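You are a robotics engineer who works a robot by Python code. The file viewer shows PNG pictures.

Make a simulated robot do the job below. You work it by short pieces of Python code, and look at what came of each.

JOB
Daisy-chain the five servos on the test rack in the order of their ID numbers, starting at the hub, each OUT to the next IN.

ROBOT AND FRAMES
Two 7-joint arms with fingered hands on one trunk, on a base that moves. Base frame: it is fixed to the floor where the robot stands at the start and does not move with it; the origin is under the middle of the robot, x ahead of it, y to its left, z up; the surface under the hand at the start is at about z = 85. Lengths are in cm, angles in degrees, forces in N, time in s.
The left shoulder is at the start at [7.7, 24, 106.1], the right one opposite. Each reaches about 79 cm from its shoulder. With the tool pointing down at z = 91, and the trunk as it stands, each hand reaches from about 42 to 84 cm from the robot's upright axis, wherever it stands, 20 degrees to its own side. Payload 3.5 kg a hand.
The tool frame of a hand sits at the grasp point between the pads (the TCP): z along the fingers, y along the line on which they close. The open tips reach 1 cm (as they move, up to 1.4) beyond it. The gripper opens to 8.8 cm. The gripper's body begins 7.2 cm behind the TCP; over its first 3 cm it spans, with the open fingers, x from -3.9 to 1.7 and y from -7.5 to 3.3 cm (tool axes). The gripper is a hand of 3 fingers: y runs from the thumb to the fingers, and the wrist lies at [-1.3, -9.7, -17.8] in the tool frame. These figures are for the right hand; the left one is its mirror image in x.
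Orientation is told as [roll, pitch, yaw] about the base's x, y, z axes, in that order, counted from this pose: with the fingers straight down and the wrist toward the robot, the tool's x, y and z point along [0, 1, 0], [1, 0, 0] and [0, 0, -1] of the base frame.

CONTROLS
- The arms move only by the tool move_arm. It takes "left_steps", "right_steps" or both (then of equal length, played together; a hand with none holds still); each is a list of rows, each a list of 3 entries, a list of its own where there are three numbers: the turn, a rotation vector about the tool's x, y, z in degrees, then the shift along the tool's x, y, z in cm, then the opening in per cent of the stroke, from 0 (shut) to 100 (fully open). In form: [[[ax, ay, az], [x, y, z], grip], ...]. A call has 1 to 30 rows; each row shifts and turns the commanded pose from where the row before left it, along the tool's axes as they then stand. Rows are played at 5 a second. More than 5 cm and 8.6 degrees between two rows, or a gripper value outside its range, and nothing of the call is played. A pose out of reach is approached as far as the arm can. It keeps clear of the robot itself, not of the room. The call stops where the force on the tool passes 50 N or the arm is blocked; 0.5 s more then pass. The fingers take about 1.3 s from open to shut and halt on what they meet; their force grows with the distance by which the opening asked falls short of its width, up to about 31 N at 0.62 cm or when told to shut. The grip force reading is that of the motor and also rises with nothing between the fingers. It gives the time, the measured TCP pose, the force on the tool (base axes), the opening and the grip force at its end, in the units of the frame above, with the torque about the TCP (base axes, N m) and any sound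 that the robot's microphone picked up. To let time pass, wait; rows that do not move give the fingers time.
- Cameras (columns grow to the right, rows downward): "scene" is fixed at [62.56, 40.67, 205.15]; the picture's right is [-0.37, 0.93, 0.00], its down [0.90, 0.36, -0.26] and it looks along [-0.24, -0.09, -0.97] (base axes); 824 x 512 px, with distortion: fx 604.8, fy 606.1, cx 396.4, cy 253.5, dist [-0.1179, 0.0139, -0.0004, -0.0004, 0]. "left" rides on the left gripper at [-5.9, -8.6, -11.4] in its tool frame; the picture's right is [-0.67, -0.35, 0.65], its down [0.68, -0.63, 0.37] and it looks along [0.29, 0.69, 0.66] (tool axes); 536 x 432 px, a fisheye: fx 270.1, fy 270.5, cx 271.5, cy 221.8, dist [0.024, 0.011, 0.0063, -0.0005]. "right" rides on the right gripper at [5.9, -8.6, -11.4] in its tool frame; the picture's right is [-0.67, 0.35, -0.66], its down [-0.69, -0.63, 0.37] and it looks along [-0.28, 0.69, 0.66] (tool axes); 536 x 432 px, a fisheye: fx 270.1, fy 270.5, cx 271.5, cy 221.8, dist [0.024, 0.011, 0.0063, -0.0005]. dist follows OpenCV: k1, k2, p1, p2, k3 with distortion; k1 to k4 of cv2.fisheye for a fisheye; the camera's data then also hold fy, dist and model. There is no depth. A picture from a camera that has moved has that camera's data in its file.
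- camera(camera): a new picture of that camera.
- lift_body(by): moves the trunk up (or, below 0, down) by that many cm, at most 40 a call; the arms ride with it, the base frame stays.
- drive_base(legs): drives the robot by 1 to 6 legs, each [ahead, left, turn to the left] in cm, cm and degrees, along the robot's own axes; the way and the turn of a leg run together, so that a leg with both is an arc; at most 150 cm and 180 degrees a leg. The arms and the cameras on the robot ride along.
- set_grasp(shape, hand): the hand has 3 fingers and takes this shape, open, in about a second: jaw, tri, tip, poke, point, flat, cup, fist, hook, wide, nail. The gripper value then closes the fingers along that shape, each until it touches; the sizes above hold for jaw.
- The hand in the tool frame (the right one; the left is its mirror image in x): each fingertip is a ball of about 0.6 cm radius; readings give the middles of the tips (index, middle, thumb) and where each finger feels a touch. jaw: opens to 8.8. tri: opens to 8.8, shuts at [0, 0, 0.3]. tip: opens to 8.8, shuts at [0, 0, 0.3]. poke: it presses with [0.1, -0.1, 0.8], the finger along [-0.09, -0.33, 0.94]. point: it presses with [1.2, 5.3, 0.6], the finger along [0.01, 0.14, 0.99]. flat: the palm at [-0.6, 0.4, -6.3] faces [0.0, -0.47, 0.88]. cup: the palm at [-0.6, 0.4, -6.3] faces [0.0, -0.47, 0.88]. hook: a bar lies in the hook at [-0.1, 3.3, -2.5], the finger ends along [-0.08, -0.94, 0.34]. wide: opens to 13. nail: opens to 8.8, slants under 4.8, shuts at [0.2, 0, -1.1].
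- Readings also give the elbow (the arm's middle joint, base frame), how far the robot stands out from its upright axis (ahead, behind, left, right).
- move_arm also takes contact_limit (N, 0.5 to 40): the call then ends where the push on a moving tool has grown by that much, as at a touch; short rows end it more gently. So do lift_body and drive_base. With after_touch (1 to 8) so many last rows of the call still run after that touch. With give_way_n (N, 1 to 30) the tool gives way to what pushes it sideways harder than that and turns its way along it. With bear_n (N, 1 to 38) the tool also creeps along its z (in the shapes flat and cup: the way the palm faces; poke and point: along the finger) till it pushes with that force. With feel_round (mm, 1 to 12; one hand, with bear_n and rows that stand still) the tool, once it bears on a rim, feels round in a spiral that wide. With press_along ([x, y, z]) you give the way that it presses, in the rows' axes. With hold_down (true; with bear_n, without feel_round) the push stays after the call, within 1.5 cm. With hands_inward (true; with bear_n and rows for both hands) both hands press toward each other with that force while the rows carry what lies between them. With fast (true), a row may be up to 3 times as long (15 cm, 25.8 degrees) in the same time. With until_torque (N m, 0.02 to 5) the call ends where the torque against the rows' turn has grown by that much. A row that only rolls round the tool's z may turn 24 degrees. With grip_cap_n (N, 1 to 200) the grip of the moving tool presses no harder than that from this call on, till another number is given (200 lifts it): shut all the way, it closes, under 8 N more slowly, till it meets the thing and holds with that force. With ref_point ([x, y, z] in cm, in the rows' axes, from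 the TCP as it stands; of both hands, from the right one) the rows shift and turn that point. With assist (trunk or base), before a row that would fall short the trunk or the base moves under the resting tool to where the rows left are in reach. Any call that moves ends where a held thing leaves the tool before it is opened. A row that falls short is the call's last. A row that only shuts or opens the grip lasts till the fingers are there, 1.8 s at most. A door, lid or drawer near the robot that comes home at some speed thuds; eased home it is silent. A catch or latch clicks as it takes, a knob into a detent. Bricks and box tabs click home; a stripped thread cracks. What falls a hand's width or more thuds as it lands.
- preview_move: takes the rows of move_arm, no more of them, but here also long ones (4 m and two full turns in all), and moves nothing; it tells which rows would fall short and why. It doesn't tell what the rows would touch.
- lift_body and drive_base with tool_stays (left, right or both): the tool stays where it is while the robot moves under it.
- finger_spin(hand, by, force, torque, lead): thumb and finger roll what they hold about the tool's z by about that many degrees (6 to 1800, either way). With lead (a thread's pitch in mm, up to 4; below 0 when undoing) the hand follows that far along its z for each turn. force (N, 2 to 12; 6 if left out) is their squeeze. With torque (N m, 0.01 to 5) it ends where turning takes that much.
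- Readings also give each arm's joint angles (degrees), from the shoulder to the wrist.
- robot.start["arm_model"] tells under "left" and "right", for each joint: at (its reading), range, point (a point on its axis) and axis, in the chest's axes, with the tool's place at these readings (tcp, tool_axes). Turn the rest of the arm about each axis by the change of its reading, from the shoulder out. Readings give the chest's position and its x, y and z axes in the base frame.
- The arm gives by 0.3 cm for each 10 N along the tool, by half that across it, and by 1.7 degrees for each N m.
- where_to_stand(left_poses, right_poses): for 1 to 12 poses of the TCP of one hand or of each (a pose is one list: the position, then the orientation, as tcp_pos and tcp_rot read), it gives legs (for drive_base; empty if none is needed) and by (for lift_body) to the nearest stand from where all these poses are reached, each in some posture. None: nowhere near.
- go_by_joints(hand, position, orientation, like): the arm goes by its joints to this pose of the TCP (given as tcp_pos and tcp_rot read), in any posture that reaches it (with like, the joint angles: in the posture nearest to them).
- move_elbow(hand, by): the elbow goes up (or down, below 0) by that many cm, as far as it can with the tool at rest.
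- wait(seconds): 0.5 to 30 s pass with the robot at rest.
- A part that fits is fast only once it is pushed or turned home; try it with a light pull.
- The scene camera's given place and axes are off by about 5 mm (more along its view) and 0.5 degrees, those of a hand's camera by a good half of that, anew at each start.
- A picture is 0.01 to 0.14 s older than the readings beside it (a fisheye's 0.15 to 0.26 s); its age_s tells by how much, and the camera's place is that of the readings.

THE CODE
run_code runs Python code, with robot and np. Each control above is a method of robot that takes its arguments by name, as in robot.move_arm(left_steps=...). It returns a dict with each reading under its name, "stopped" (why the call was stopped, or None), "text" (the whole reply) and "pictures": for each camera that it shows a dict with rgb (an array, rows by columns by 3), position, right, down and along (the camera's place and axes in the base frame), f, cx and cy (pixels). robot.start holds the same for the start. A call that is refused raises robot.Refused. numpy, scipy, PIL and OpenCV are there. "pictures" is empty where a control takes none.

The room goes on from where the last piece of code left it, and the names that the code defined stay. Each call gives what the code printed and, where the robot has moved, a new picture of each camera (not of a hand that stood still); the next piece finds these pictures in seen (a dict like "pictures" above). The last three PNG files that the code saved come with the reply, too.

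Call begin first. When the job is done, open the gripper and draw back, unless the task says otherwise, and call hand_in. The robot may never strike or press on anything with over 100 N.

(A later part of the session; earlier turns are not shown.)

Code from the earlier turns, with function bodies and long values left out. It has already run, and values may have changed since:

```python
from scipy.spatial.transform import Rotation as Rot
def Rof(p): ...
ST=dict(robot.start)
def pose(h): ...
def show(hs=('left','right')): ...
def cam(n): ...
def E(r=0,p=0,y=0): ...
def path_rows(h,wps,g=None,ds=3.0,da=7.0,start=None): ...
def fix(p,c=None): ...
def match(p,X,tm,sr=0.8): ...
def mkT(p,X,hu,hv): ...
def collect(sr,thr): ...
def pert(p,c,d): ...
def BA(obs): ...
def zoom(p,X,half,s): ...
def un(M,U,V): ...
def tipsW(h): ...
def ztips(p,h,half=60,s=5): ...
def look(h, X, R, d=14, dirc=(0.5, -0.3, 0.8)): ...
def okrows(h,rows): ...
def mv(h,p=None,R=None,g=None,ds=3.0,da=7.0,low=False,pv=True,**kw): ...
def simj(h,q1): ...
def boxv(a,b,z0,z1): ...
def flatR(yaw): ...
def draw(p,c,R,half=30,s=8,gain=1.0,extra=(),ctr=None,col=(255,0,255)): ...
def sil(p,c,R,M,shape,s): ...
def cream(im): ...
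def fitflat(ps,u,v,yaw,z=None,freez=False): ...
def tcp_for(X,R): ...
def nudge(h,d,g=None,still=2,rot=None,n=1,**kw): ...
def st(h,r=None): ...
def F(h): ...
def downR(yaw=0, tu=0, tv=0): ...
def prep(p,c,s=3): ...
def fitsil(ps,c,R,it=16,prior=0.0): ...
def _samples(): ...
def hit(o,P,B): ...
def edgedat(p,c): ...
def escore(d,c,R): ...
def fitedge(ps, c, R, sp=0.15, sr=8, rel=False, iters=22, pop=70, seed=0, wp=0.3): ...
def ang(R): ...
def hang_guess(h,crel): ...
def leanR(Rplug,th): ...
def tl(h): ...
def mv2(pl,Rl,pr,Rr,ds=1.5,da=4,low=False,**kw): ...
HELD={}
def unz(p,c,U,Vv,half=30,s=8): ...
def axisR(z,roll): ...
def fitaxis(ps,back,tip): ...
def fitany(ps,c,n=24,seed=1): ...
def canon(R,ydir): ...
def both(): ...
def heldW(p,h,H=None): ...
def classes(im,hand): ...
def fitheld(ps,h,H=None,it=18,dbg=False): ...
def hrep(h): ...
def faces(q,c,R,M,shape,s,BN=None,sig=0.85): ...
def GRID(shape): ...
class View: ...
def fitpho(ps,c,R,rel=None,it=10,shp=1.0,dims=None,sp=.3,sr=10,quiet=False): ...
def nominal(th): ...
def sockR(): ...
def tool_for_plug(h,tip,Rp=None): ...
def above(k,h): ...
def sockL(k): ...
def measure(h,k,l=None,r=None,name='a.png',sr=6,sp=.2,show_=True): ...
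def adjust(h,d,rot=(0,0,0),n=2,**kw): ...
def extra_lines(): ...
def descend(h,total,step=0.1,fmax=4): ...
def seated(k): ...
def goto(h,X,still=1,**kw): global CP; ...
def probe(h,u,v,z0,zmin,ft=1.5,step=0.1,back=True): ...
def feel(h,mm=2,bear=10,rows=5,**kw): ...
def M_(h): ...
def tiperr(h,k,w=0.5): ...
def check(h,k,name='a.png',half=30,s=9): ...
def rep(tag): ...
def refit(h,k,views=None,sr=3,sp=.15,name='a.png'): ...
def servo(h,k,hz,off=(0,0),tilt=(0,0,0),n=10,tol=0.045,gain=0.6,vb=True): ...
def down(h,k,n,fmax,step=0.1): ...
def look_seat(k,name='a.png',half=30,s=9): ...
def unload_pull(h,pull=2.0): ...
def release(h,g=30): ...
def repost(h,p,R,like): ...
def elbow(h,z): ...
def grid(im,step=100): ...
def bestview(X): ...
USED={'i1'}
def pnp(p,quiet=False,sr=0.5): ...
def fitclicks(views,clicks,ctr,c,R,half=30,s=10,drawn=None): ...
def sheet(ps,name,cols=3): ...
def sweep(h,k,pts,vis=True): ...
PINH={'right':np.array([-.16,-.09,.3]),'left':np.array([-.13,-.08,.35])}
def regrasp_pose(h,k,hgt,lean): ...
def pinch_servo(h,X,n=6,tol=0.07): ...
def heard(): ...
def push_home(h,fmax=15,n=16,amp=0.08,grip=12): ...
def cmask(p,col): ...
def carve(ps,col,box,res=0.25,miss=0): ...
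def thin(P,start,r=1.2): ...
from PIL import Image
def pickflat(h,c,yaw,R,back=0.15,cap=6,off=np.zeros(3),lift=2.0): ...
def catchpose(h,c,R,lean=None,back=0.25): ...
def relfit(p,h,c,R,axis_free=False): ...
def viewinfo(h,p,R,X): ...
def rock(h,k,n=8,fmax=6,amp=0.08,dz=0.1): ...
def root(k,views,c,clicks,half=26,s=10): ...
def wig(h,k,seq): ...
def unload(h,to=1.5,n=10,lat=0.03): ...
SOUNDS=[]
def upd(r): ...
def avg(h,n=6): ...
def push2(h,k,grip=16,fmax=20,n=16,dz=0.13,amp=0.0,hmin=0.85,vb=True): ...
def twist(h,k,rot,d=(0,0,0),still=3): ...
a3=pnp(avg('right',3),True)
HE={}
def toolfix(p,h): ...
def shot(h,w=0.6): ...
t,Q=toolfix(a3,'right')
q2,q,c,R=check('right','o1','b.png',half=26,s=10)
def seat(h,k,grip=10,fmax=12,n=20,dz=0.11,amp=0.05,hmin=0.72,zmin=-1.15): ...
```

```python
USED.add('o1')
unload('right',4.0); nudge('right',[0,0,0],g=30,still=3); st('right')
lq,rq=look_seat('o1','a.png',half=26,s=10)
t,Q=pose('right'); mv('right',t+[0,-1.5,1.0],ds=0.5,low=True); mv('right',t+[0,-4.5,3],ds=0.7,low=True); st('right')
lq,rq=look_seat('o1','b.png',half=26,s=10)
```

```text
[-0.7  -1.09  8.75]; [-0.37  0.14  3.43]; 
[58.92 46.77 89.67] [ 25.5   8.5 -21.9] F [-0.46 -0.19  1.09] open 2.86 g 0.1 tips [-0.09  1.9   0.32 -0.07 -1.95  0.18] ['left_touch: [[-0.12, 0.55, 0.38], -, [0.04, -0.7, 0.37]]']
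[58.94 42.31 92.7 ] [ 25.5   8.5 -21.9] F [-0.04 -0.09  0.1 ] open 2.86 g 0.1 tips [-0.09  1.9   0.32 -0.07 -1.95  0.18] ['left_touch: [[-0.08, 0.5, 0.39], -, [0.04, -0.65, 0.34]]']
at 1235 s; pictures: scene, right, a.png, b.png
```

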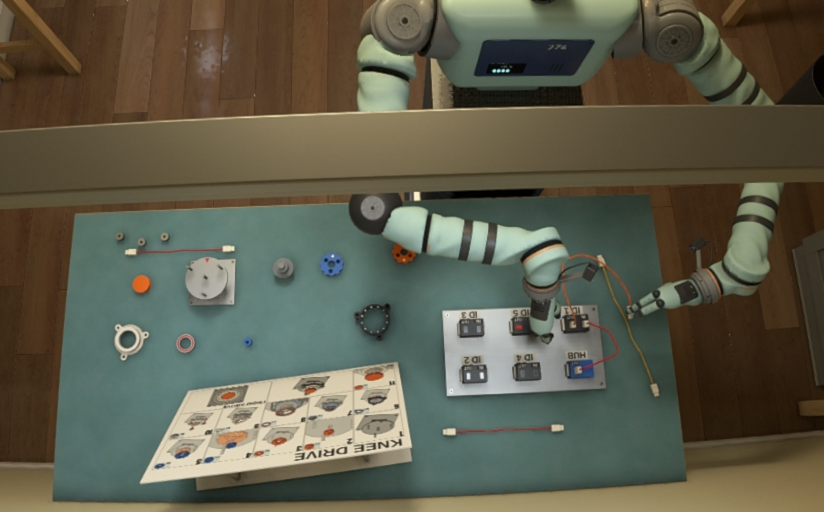

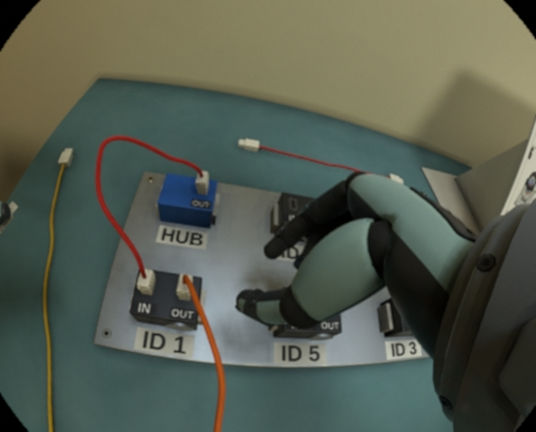

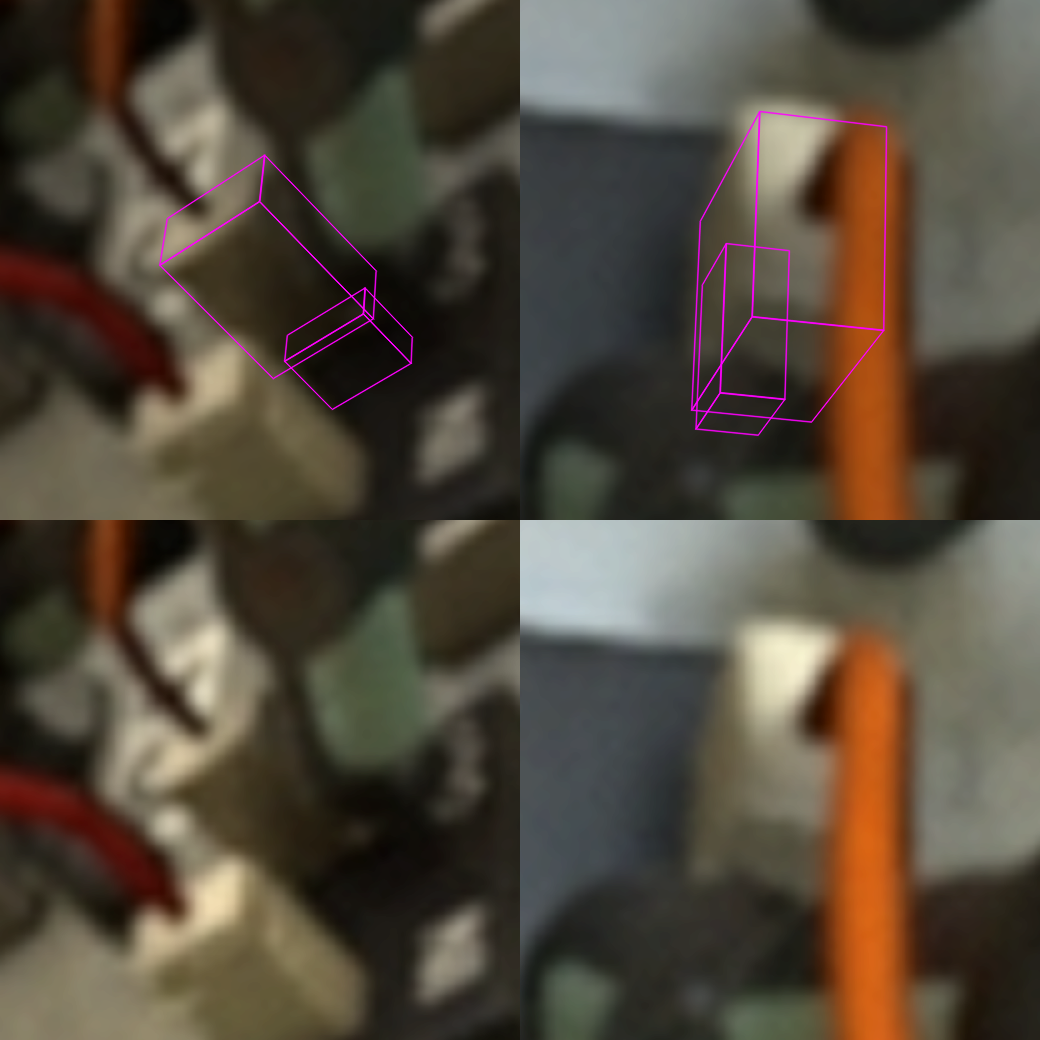

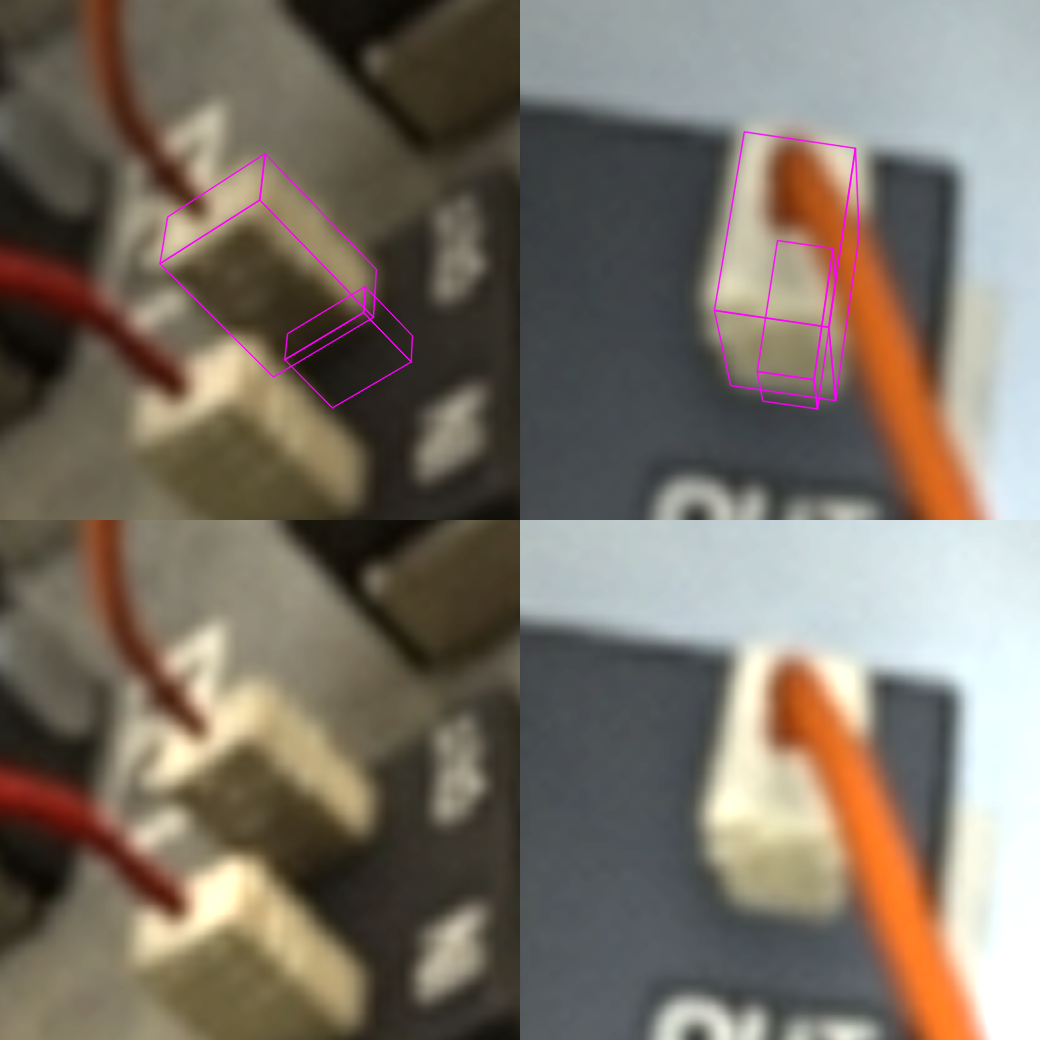

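```python
mv('right',[58,36,98],E(20,0,0)); mv('right',[62,22,99],E(0,-30,25)); print(show())
way=[([58,55,104],E(-15,-25,-45)),([62,48,108],E(-35,-10,-15)),([65,40,105],E(-45,0,0)),([67,32,99],E(-45,0,0)),([67.7,29,92],E(-45,0,0))]
print(okrows('left',path_rows('left',[(np.array(a,float),b) for a,b in way],None,3,7)))
for a,b in way[:2]: mv('left',a,b,ds=1.2,da=3.5)
st('left'); pr=shot('right'); pl=shot('left',0); print(show())
```

```text
left [57.2  56.4  97.26] [ -0.2 -37.8 -69.9] F [-0.8   0.68  0.4 ] open 0.41 g 2.8 J [32.5, 58.1, -27.4, 92.0, 144.9, -55.5, -57.5]
right [61.93 21.92 98.93] [ -0.2 -30.1  25.3] F [-0.53  0.78  0.7 ] open 2.86 g 0.1 J [57.4, 65.7, -62.3, 115.5, 25.6, -44.1, 82.3]
stopped None base [ 6.38 36.66] 23.7 clock 1238.8
None
(True, 'every row is in reach')
[ 62.08  47.88 107.85] [-34.7  -9.9 -14.9] F [0.28 0.64 0.2 ] open 0.41 g 2.9 tips [-0.13  0.93  0.42  0.   -1.24  0.33] ['left_touch: [[-0.02, 0.43, 0.39], -, [0.03, -0.77, 0.33]]']
left [ 62.09  47.93 107.84] [-34.7 -10.  -14.9] F [-0.33 -0.51 -0.5 ] open 0.41 g 2.6 J [81.6, 69.4, -73.1, 103.1, 95.9, -31.6, 57.1]
right [61.95 21.95 98.92] [ -0.1 -30.   25.2] F [-0.65  0.5   0.3 ] open 2.86 g 0.0 J [57.7, 65.9, -62.2, 115.8, 26.0, -44.4, 82.4]
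stopped None base [ 6.38 36.66] 23.7 clock 1244.0
None
at 1244 s; pictures: scene, right, left
```

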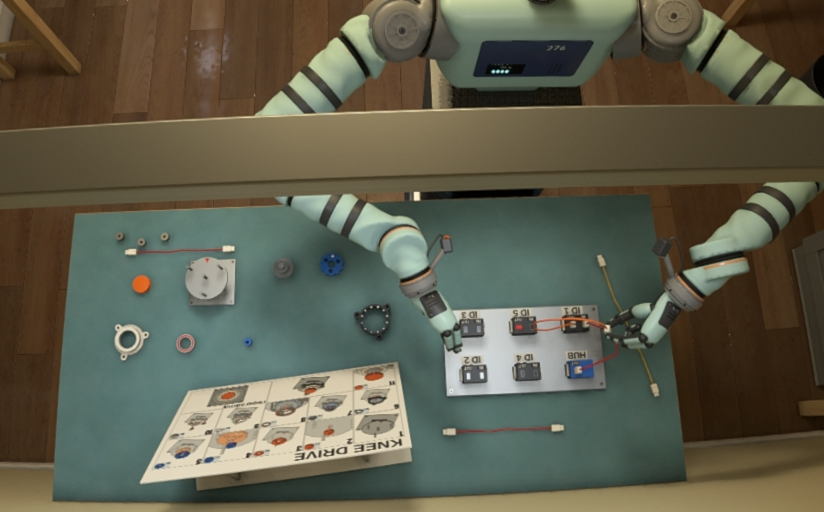

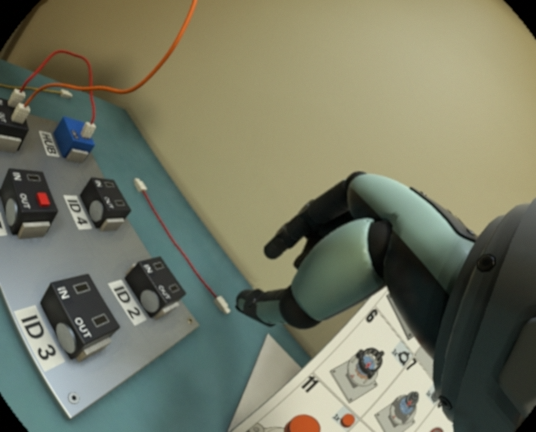

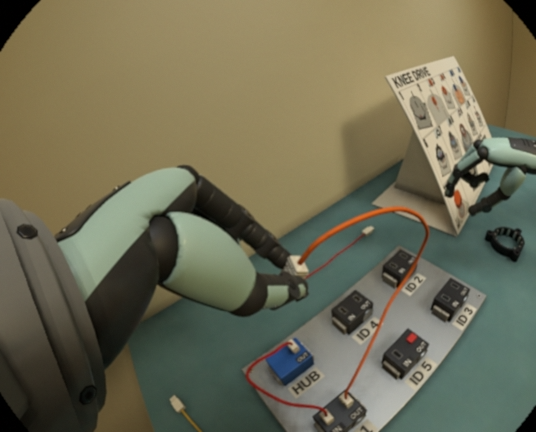

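```python
mv('left',[67,42,106],E(-45,0,0),ds=1.2,da=3.5); mv('left',[68,34,100],E(-45,0,0),ds=1.0); st('left')
pl=pnp(shot('left')); pr=pnp(shot('right',0)); ps=cam('scene')
P=carve([pl,pr,ps],'orange',((50,72),(20,50),(86,112)),res=0.3,miss=0); print(len(P))
try: print(np.round(thin(P,above('o1',2)),1))
except Exception as e: print(e)
```

```text
[ 67.8   33.98 100.07] [-45.    0.3  -0. ] F [ 1.31 -0.25 -0.5 ] open 0.41 g 3.0 tips [-0.13  0.93  0.42  0.   -1.24  0.33] ['left_touch: [[-0.1, 0.53, 0.37], -, [0.02, -0.68, 0.22]]']
pnp left ['i2', 'o2', 'i3', 'i4', 'o4', 'L2', 'L4', 'Toh', 'Ti2', 'To2', 'To3', 'Ti4', 'To4'] [ 0.08  0.04 -0.05 -0.01  0.02  0.1 ] rms 0.11
pnp right ['i2', 'o2', 'i3', 'o3', 'o4', 'i5', 'L2', 'L3', 'L4', 'Toh', 'Ti2', 'To2', 'Ti3', 'To3', 'Ti4', 'To4', 'Ti5', 'To5'] [-0.07 -0.04  0.07  0.    0.09 -0.05] rms 0.07
15
[]
at 1250 s; pictures: scene, left
```

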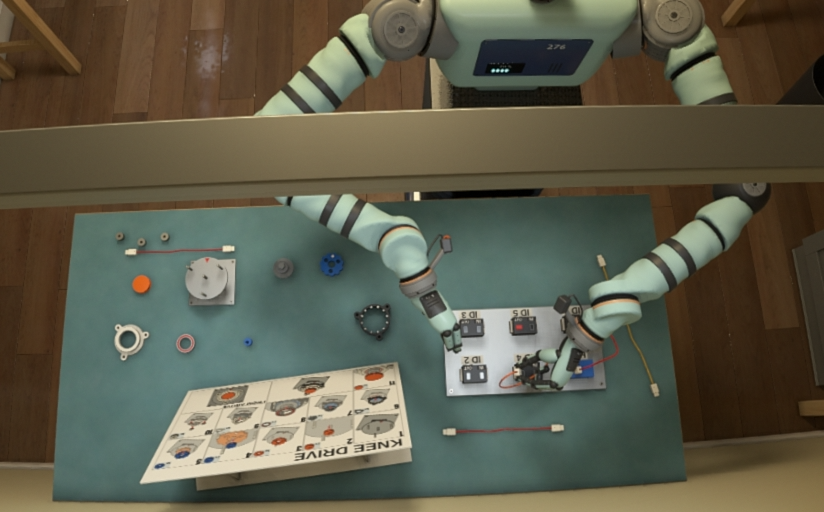

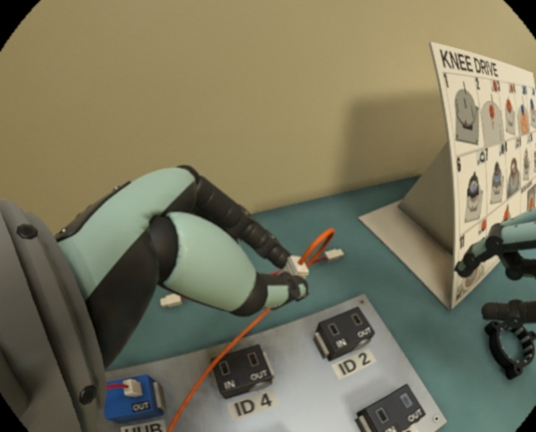

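```python
mv('right',[62,21,104],E(0,-35,45)); pr=pnp(shot('right')); pl=pnp(shot('left',0)); ps=cam('scene'); print(show())
sheet([pr,pl],'a.png',2)
Image.fromarray(pr['rgb']).resize((1340,1080),Image.LANCZOS).save('b.png')
```

```text
pnp right ['i2', 'o2', 'i3', 'o3', 'i5', 'L2', 'L3', 'L4', 'Ti2', 'To2', 'Ti3', 'To3', 'Ti4', 'To4', 'Ti5', 'To5'] [-0.04 -0.09  0.05 -0.08  0.08 -0.07] rms 0.07
pnp left ['i2', 'o2', 'i3', 'i4', 'o4', 'L2', 'L4', 'Toh', 'Ti2', 'To2', 'To3', 'Ti4', 'To4'] [ 0.07  0.04 -0.04 -0.01  0.01  0.1 ] rms 0.11
left [ 67.97  34.01 100.17] [-45.    0.2   0. ] F [0.13 1.04 0.7 ] open 0.41 g 2.7 J [80.7, 39.3, -75.9, 81.0, 67.9, -34.0, 98.4]
right [ 62.16  21.13 103.89] [  0.  -35.1  44.9] F [ 0.35  0.06 -0.1 ] open 2.86 g 0.1 J [72.3, 75.7, -76.9, 108.7, 31.5, -5.1, 60.0]
stopped None base [ 6.38 36.66] 23.7 clock 1252.3
None
at 1252 s; pictures: scene, right, a.png, b.png
```

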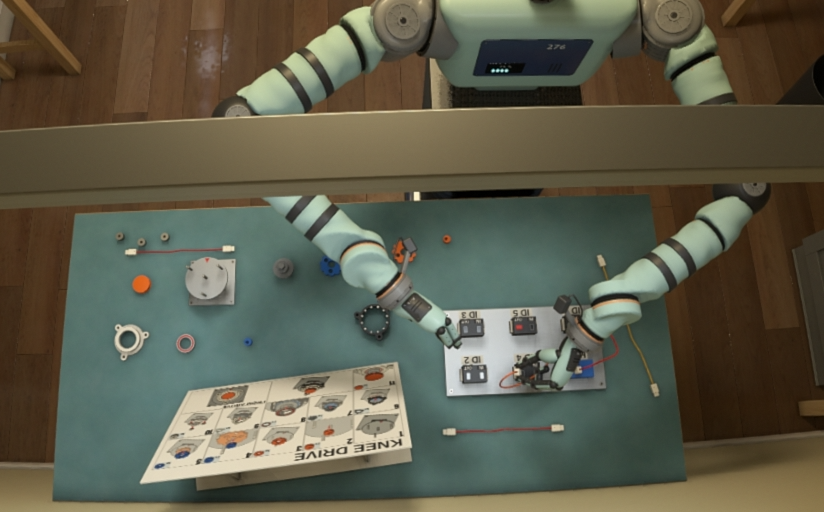

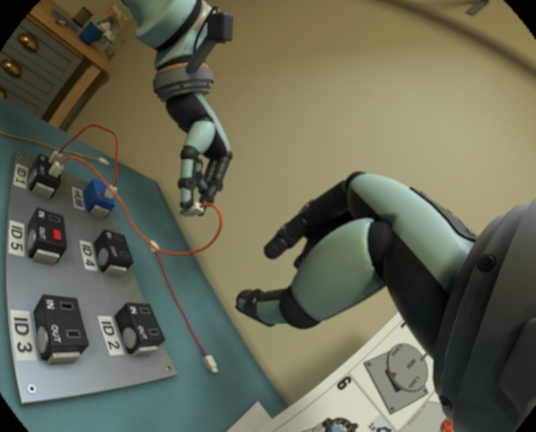

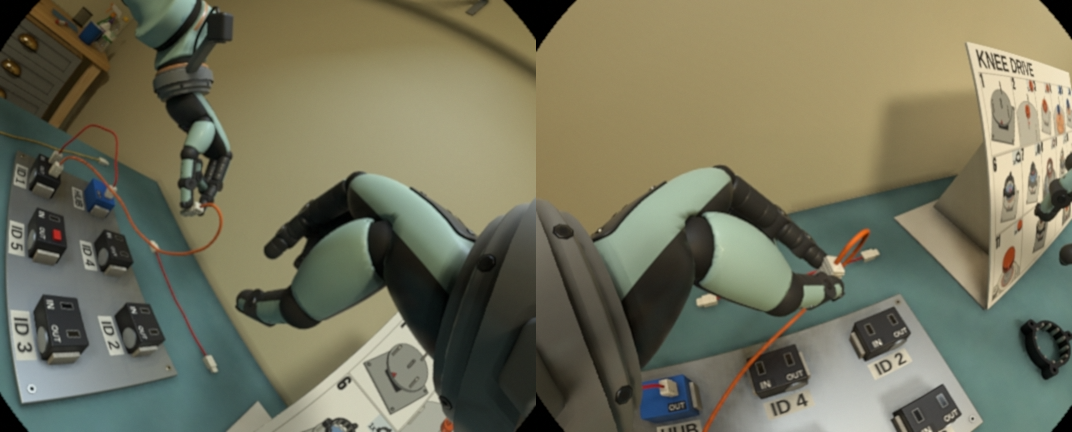

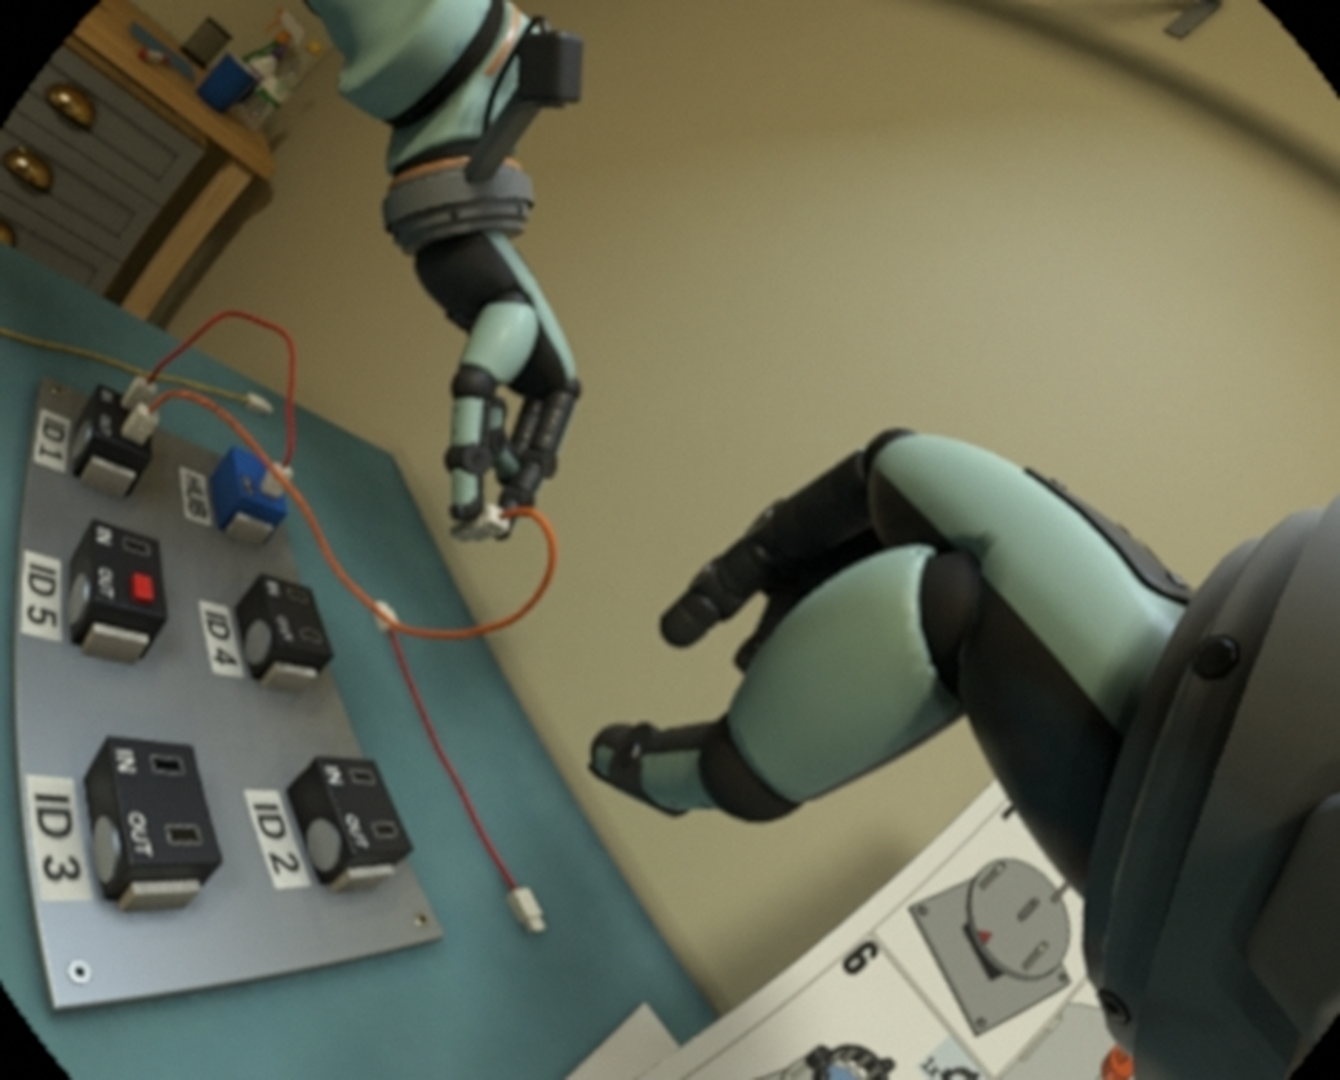

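```python
def trace(ps,col,box,start,res=0.25,miss=0):
    P=carve(ps,col,box,res,miss); print(len(P))
    try: T=np.array(thin(P,start)); print(np.round(T,1).tolist()); return T
    except Exception as e: print(e); return P
pr2=pr; mv('right',[66,21,100],E(0,-35,50)); pr=pnp(shot('right'),True)
T=trace([pr,pr2],'orange',((52,74),(20,50),(88,108)),above('o1',2))
mv('left',[71.5,32,99],E(-45,0,0),ds=0.8); mv('left',[71.5,30,95],E(-45,0,0),ds=0.8); st('left'); pr=pnp(shot('right'),True)
Image.fromarray(pr['rgb']).resize((1340,1080),Image.LANCZOS).save('b.png')
```

```text
6163
[[58.7, 46.9, 90.9], [59.5, 47.0, 91.8], [60.6, 46.8, 92.2], [61.5, 46.1, 92.4], [61.9, 44.9, 92.8], [62.6, 44.1, 92.8], [61.6, 43.0, 93.5], [60.7, 42.6, 93.8], [59.7, 43.1, 93.8], [59.6, 44.3, 93.3], [60.0, 45.1, 92.9], [58.9, 45.8, 92.2], [58.2, 45.3, 91.7], [58.1, 44.4, 92.4], [57.4, 42.1, 94.3], [57.3, 41.1, 94.9], [57.1, 40.1, 95.5], [57.0, 39.2, 96.1], [56.9, 38.3, 96.5], [56.9, 37.4, 97.0], [56.7, 36.5, 97.5], [56.6, 35.3, 98.1], [56.4, 34.1, 98.6], [56.3, 33.0, 99.1], [56.1, 31.7, 99.6], [55.9, 30.6, 100.0], [55.8, 27.9, 101.0], [55.7, 27.0, 101.4], [55.6, 26.0, 101.6], [55.2, 24.5, 102.0], [57.2, 26.2, 100.5], [57.9, 26.9, 99.9], [58.2, 28.2, 99.5], [58.8, 29.0, 99.0], [59.2, 31.1, 98.5], [59.8, 32.2, 98.0], [58.5, 35.1, 99.6], [59.0, 36.1, 99.2], [59.4, 37.2, 99.0], [59.9, 38.2, 98.7], [60.3, 39.3, 98.5], [60.7, 40.3, 98.2], [61.1, 41.4, 98.0], [61.6, 42.4, 97.6], [62.1, 43.4, 97.3], [62.5, 44.4, 97.0], [63.0, 45.4, 96.5], [63.5, 46.4, 96.1], [64.1, 47.4, 95.6], [64.6, 48.3, 95.1], [65.2, 49.2, 94.6], [66.0, 49.3, 93.5], [66.5, 49.7, 92.9], [65.4, 47.9, 93.9], [64.9, 46.9, 94.4], [64.3, 45.9, 94.8], [63.8, 45.0, 95.3], [63.3, 43.9, 95.8], [62.9, 43.0, 96.2], [62.2, 41.8, 96.7], [61.8, 40.9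, 97.1], [61.1, 41.0, 94.3], [61.5, 41.7, 94.0], [59.8, 41.5, 94.5], [61.0, 44.1, 93.3], [63.3, 45.7, 92.0], [63.5, 46.7, 91.6], [64.0, 47.7, 91.1], [64.0, 48.8, 90.8], [64.4, 49.6, 90.3], [65.4, 49.1, 90.2], [66.1, 49.7, 89.7], [68.4, 48.4, 89.2], [69.3, 47.7, 89.0], [69.9, 46.7, 88.8], [69.5, 45.5, 89.2], [68.6, 45.4, 89.8], [67.7, 45.4, 90.3], [66.7, 44.8, 90.9], [65.9, 44.1, 91.5], [65.5, 43.1, 91.9], [65.6, 42.0, 92.2], [64.9, 41.0, 92.7], [64.0, 40.3, 93.3], [63.2, 39.6, 93.9], [62.9, 38.6, 94.3], [63.6, 37.6, 94.3], [64.4, 38.2, 93.7], [64.8, 39.2, 93.3], [65.6, 40.0, 92.7], [66.3, 41.0, 92.1], [66.9, 42.0, 91.5], [67.2, 43.0, 91.2], [67.9, 43.8, 90.6], [68.7, 44.2, 90.0], [69.7, 42.7, 89.5], [70.7, 43.6, 88.7], [71.3, 44.6, 88.2], [71.8, 45.2, 88.0], [70.9, 47.4, 88.1], [70.5, 48.5, 88.2], [69.9, 49.4, 88.3], [69.0, 49.8, 88.5], [67.8, 47.1, 89.8], [66.8, 46.5, 90.3], [66.2, 45.9, 90.7], [65.0, 47.8, 90.8], [62.5, 47.9, 91.5], [61.5, 48.2, 91.6], [60.5, 48.8, 91.2], [59.2, 48.4, 90.4], [59.1, 48.5, 89.8], [59.3, 49.4, 89.6], [58.5, 49.0, 91.5], [59.1, 49.4, 93.6], [59.3, 48.9, 94.5], [59.5, 48.7, 95.4], [60.7, 49.1, 96.1], [61.8, 49.1, 96.3], [63.3, 48.9, 96.4], [64.1, 49.2, 96.1], [63.0, 47.5, 96.8], [62.4, 46.9, 97.0], [61.9, 45.6, 97.3], [60.6, 47.3, 96.8], [60.0, 47.8, 96.4], [58.9, 47.2, 95.4], [58.7, 47.3, 94.5], [58.5, 48.0, 93.8], [58.4, 45.8, 95.2]]
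Traceback (most recent call last):
  File "code28", line 9, in mv
    ok,t=okrows(h,path_rows(h,[(p,R)],None,ds,da))
                  ~~~~~~~~~^^^^^^^^^^^^^^^^^^^^^^
  File "code4", line 13, in path_rows
    p,R=start or pose(h); rows=[]
                 ~~~~^^^
  File "code3", line 16, in pose
    def pose(h): return toT(ST[h+'_tcp_pos']), T.T@rpy2R(ST[h+'_tcp_rot'])
                        ~~~^^^^^^^^^^^^^^^^^^
  File "code3", line 6, in toT
    def toT(X): return np.array(X,float)@T
                       ~~~~~~~~~~~~~~~~~^~
ValueError: matmul: Input operand 1 has a mismatch in its core dimension 0, with gufunc signature (n?,k),(k,m?)->(n?,m?) (size 130 is different from 3)
at 1255 s; pictures: scene, right
```

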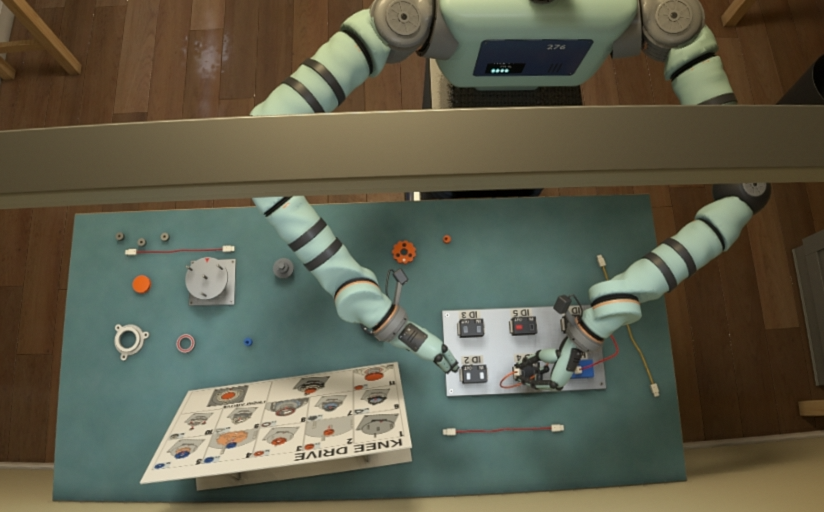

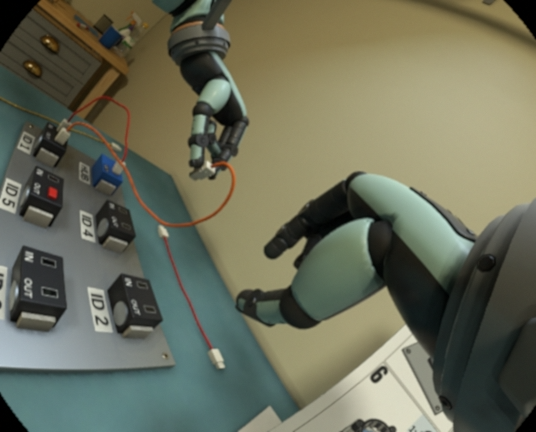

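```python
a_=np.array(ST['left_tcp_pos']); b_=pr['tools']['left'][0]
print(np.degrees(np.arctan2(a_[1],a_[0])-np.arctan2(b_[1],b_[0])))
T=Rot.from_euler('z',23.6,degrees=True).as_matrix()
print(pose('left')[0]-b_, pose('left')[1]-pr['tools']['left'][1])
```

```text
23.599999999999998
[-0. -0. -0.] [[ 0. -0. -0.]
 [-0. -0.  0.]
 [ 0.  0.  0.]]
at 1255 s; pictures: none, as the robot has not moved
```

```python
mv('right',[62,21,100],E(0,-35,45))
mv('left',[72,32.5,99.5],E(-45,0,0),ds=0.8); pr=shot('right'); pl=shot('left',0); st('left')
Image.fromarray(pr['rgb']).resize((1340,1080),Image.LANCZOS).save('b.png')
```

```text
[72.04 32.58 99.64] [-45.   -0.1  -0.2] F [ 0.53  0.21 -0.4 ] open 0.41 g 3.6 tips [-0.13  0.93  0.42  0.   -1.24  0.33] []
at 1258 s; pictures: scene, right, left, b.png
```

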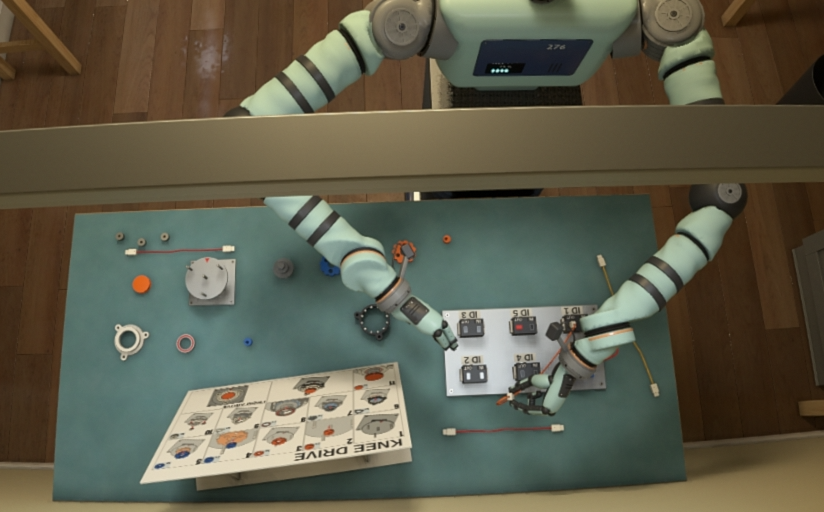

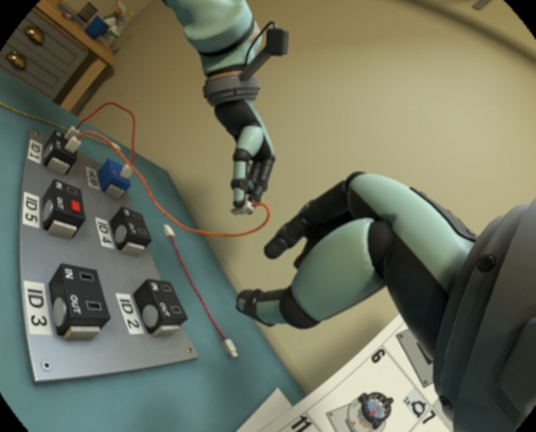

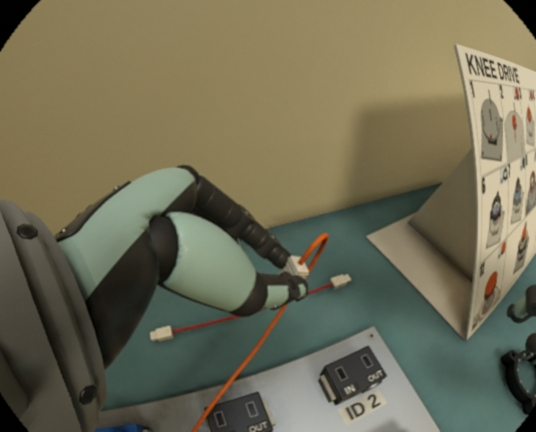

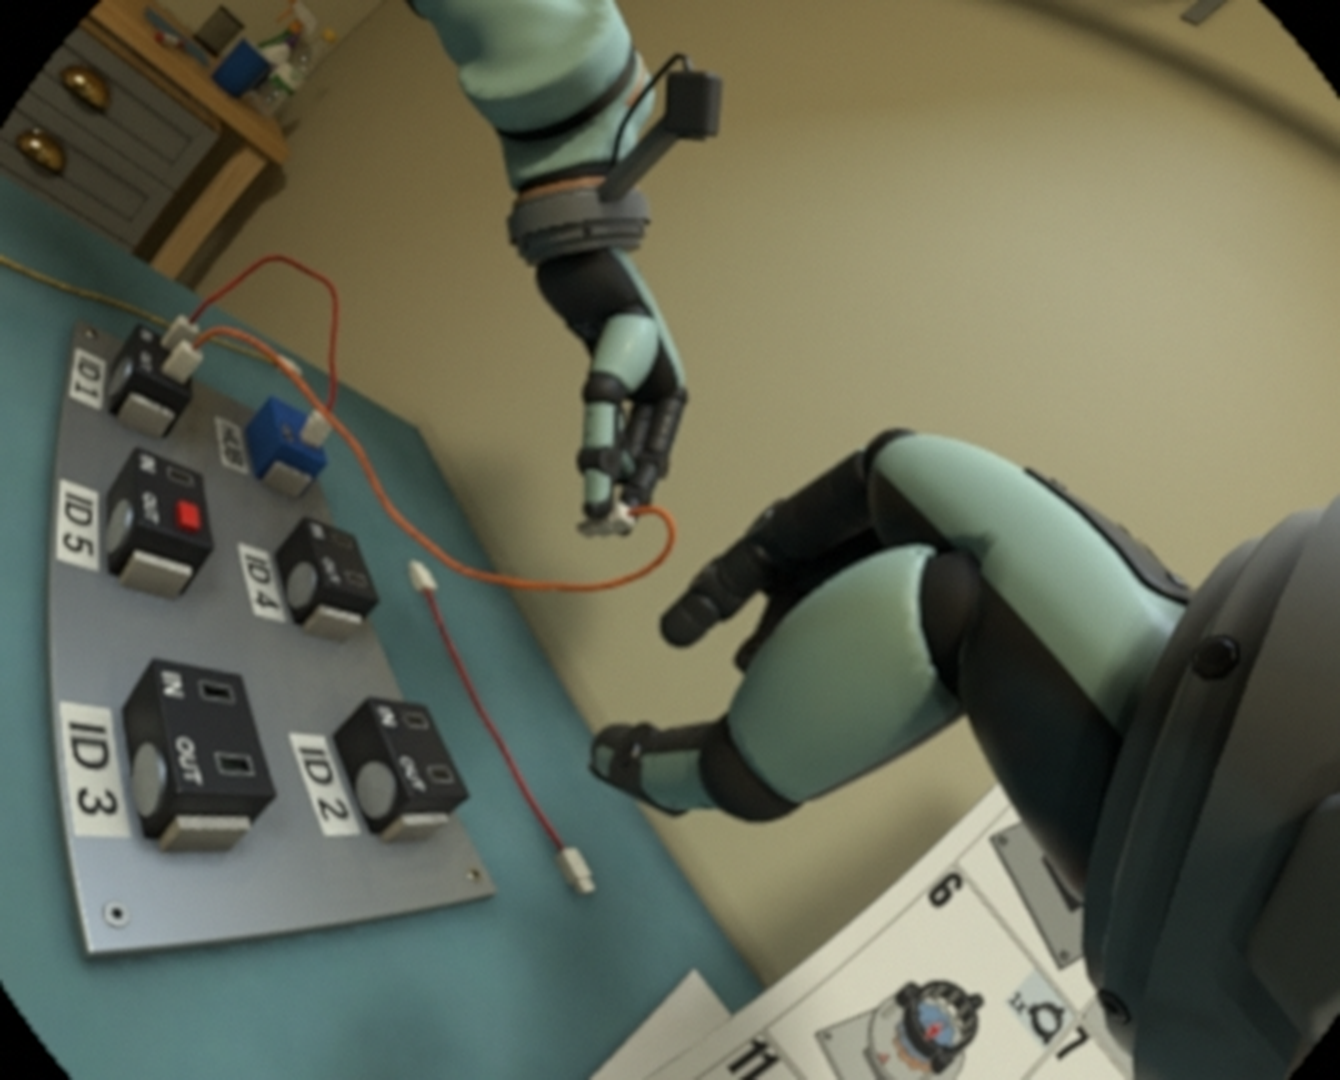

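```python
mv('left',[71,32,98],E(-45,-35,0),ds=0.8,da=3); mv('left',[70,31,94.5],E(-45,-35,0),ds=0.8); pr=shot('right'); pl=shot('left',0); st('left'); print(show())
Image.fromarray(pr['rgb']).resize((1340,1080),Image.LANCZOS).save('b.png')
```

```text
[70.1  30.89 94.52] [-44.9 -35.1   0.1] F [ 0.53  0.21 -0.4 ] open 0.41 g 3.4 tips [-0.13  0.93  0.42  0.   -1.24  0.33] []
left [70.1  30.89 94.52] [-44.9 -35.1   0.1] F [ 0.53  0.21 -0.4 ] open 0.41 g 3.4 J [50.3, 17.9, -45.8, 71.9, -9.1, -17.8, 97.9]
right [ 61.99  20.85 100.06] [  0.  -35.   45.1] F [-0.08 -0.18  0.2 ] open 2.86 g 0.0 J [62.4, 72.2, -70.4, 106.3, 30.7, -4.5, 54.0]
stopped None base [ 6.38 36.66] 23.7 clock 1264.0
None
at 1264 s; pictures: scene, left, b.png
```

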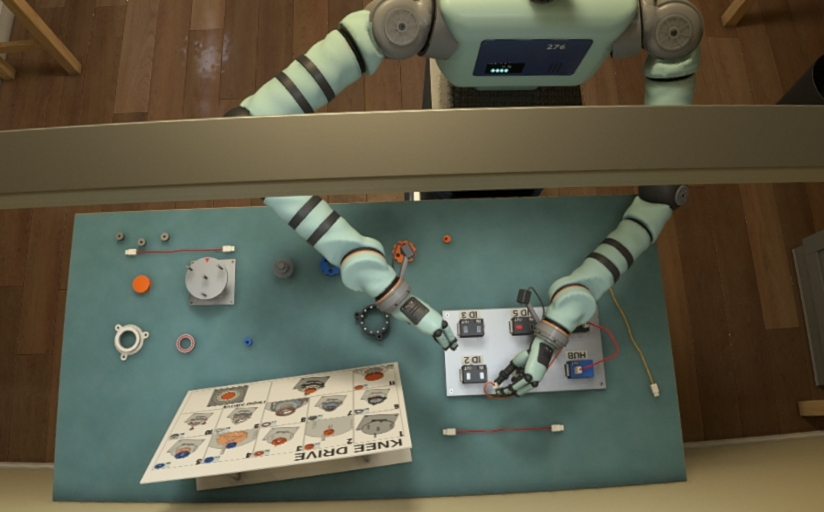

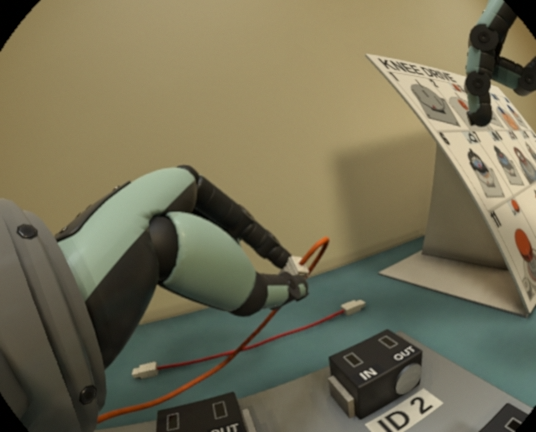

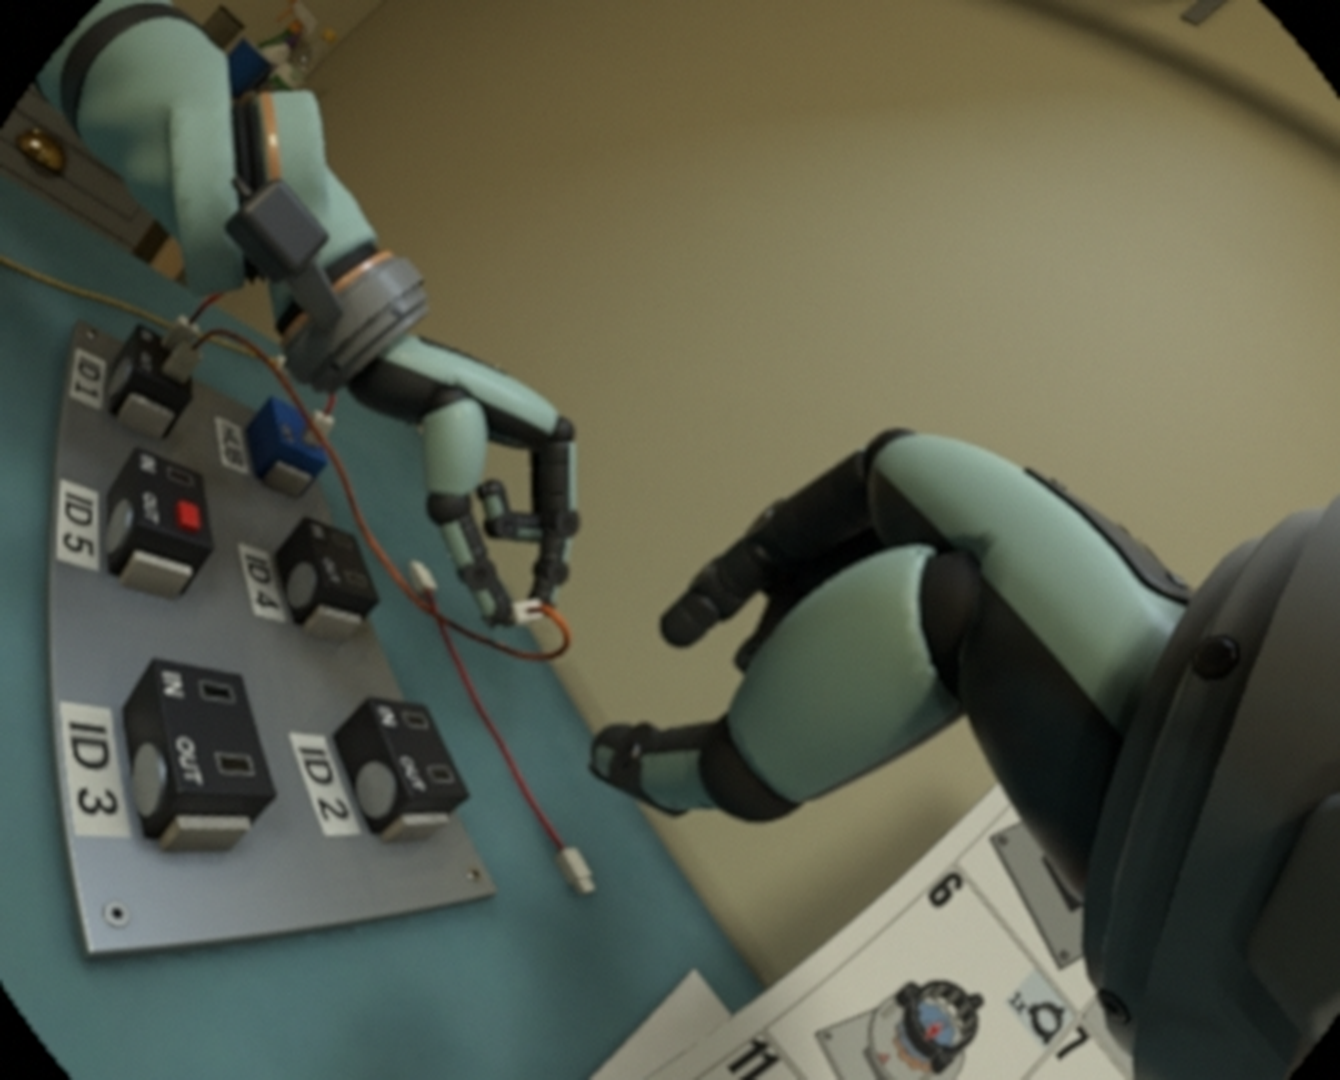

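```python
mv('left',[68,34,101],E(-45,-10,0),ds=0.8,da=3); print(show())
for yaw in (-40,-55,-70):
  for pit in (0,-15,-25):
    print(yaw,pit,okrows('left',path_rows('left',[(np.array([67.5,32,100.]),E(-45,pit,yaw)),(np.array([68,29,92.5]),E(-45,pit,yaw)),(np.array([67.7,29,92]),E(-45,0,0))],None,3,7)))
```

```text
left [ 68.03  34.16 100.9 ] [-45.2  -9.9   0.1] F [-0.34 -0.29 -0.5 ] open 0.41 g 2.7 J [72.4, 38.8, -66.0, 86.3, 48.5, -36.9, 103.2]
right [ 61.98  20.87 100.06] [  0.  -35.   45.1] F [ 0.35 -0.7  -0.2 ] open 2.86 g 0.0 J [62.5, 72.4, -70.4, 106.4, 30.8, -4.6, 54.1]
stopped None base [ 6.38 36.66] 23.7 clock 1266.4
None
-40 0 (False, 'left hand would fall short: row 8, 9 (row 8: the arm is stretched; short by 2.7 cm and 0.0 degrees; another posture of the arm reaches the last pose; with assist the robot looks for a place from which the rows are in reach)')
-40 -15 (False, 'left hand would fall short: row 9 (row 9: the arm is stretched; short by 1.3 cm and 0.0 degrees; another posture of the arm reaches the last pose; with assist the robot looks for a place from which the rows are in reach)')
-40 -25 (False, 'left hand would fall short: row 10 (row 10: the arm is stretched; short by 0.5 cm and 0.0 degrees; another posture of the arm reaches the last pose; with assist the robot looks for a place from which the rows are in reach)')
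-55 0 (False, 'left hand would fall short: row 7, 8, 9, 10, 11 (row 7: the arm is stretched; short by 0.2 cm and 5.0 degrees; another posture of the arm reaches the last pose; with assist the robot looks for a place from which the rows are in reach)')
-55 -15 (False, 'left hand would fall short: row 8, 9, 10, 11 (row 8: the arm is stretched; short by 0.3 cm and 7.0 degrees; another posture of the arm reaches the last pose; with assist the robot looks for a place from which the rows are in reach)')
-55 -25 (False, 'left hand would fall short: row 9, 10, 11, 12 (row 9: the arm is stretched; short by 0.3 cm and 6.0 degrees; another posture of the arm reaches the last pose; with assist the robot looks for a place from which the rows are in reach)')
-70 0 (False, 'left hand would fall short: row 8, 9, 10, 11, 12, 13, 14 (row 8: the arm is stretched; short by 0.2 cm and 6.0 degrees; another posture of the arm reaches the last pose; with assist the robot looks for a place from which the rows are in reach)')
-70 -15 (False, 'left hand would fall short: row 8, 9, 10, 11, 12, 13, 14 (row 8: the arm is stretched; short by 0.2 cm and 3.0 degrees; another posture of the arm reaches the last pose; with assist the robot looks for a place from which the rows are in reach)')
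-70 -25 (False, 'left hand would fall short: row 9, 10, 11, 12, 13, 14 (row 9: the arm is stretched; short by 0.2 cm and 6.0 degrees; another posture of the arm reaches the last pose; with assist the robot looks for a place from which the rows are in reach)')
at 1266 s; pictures: scene, left
```

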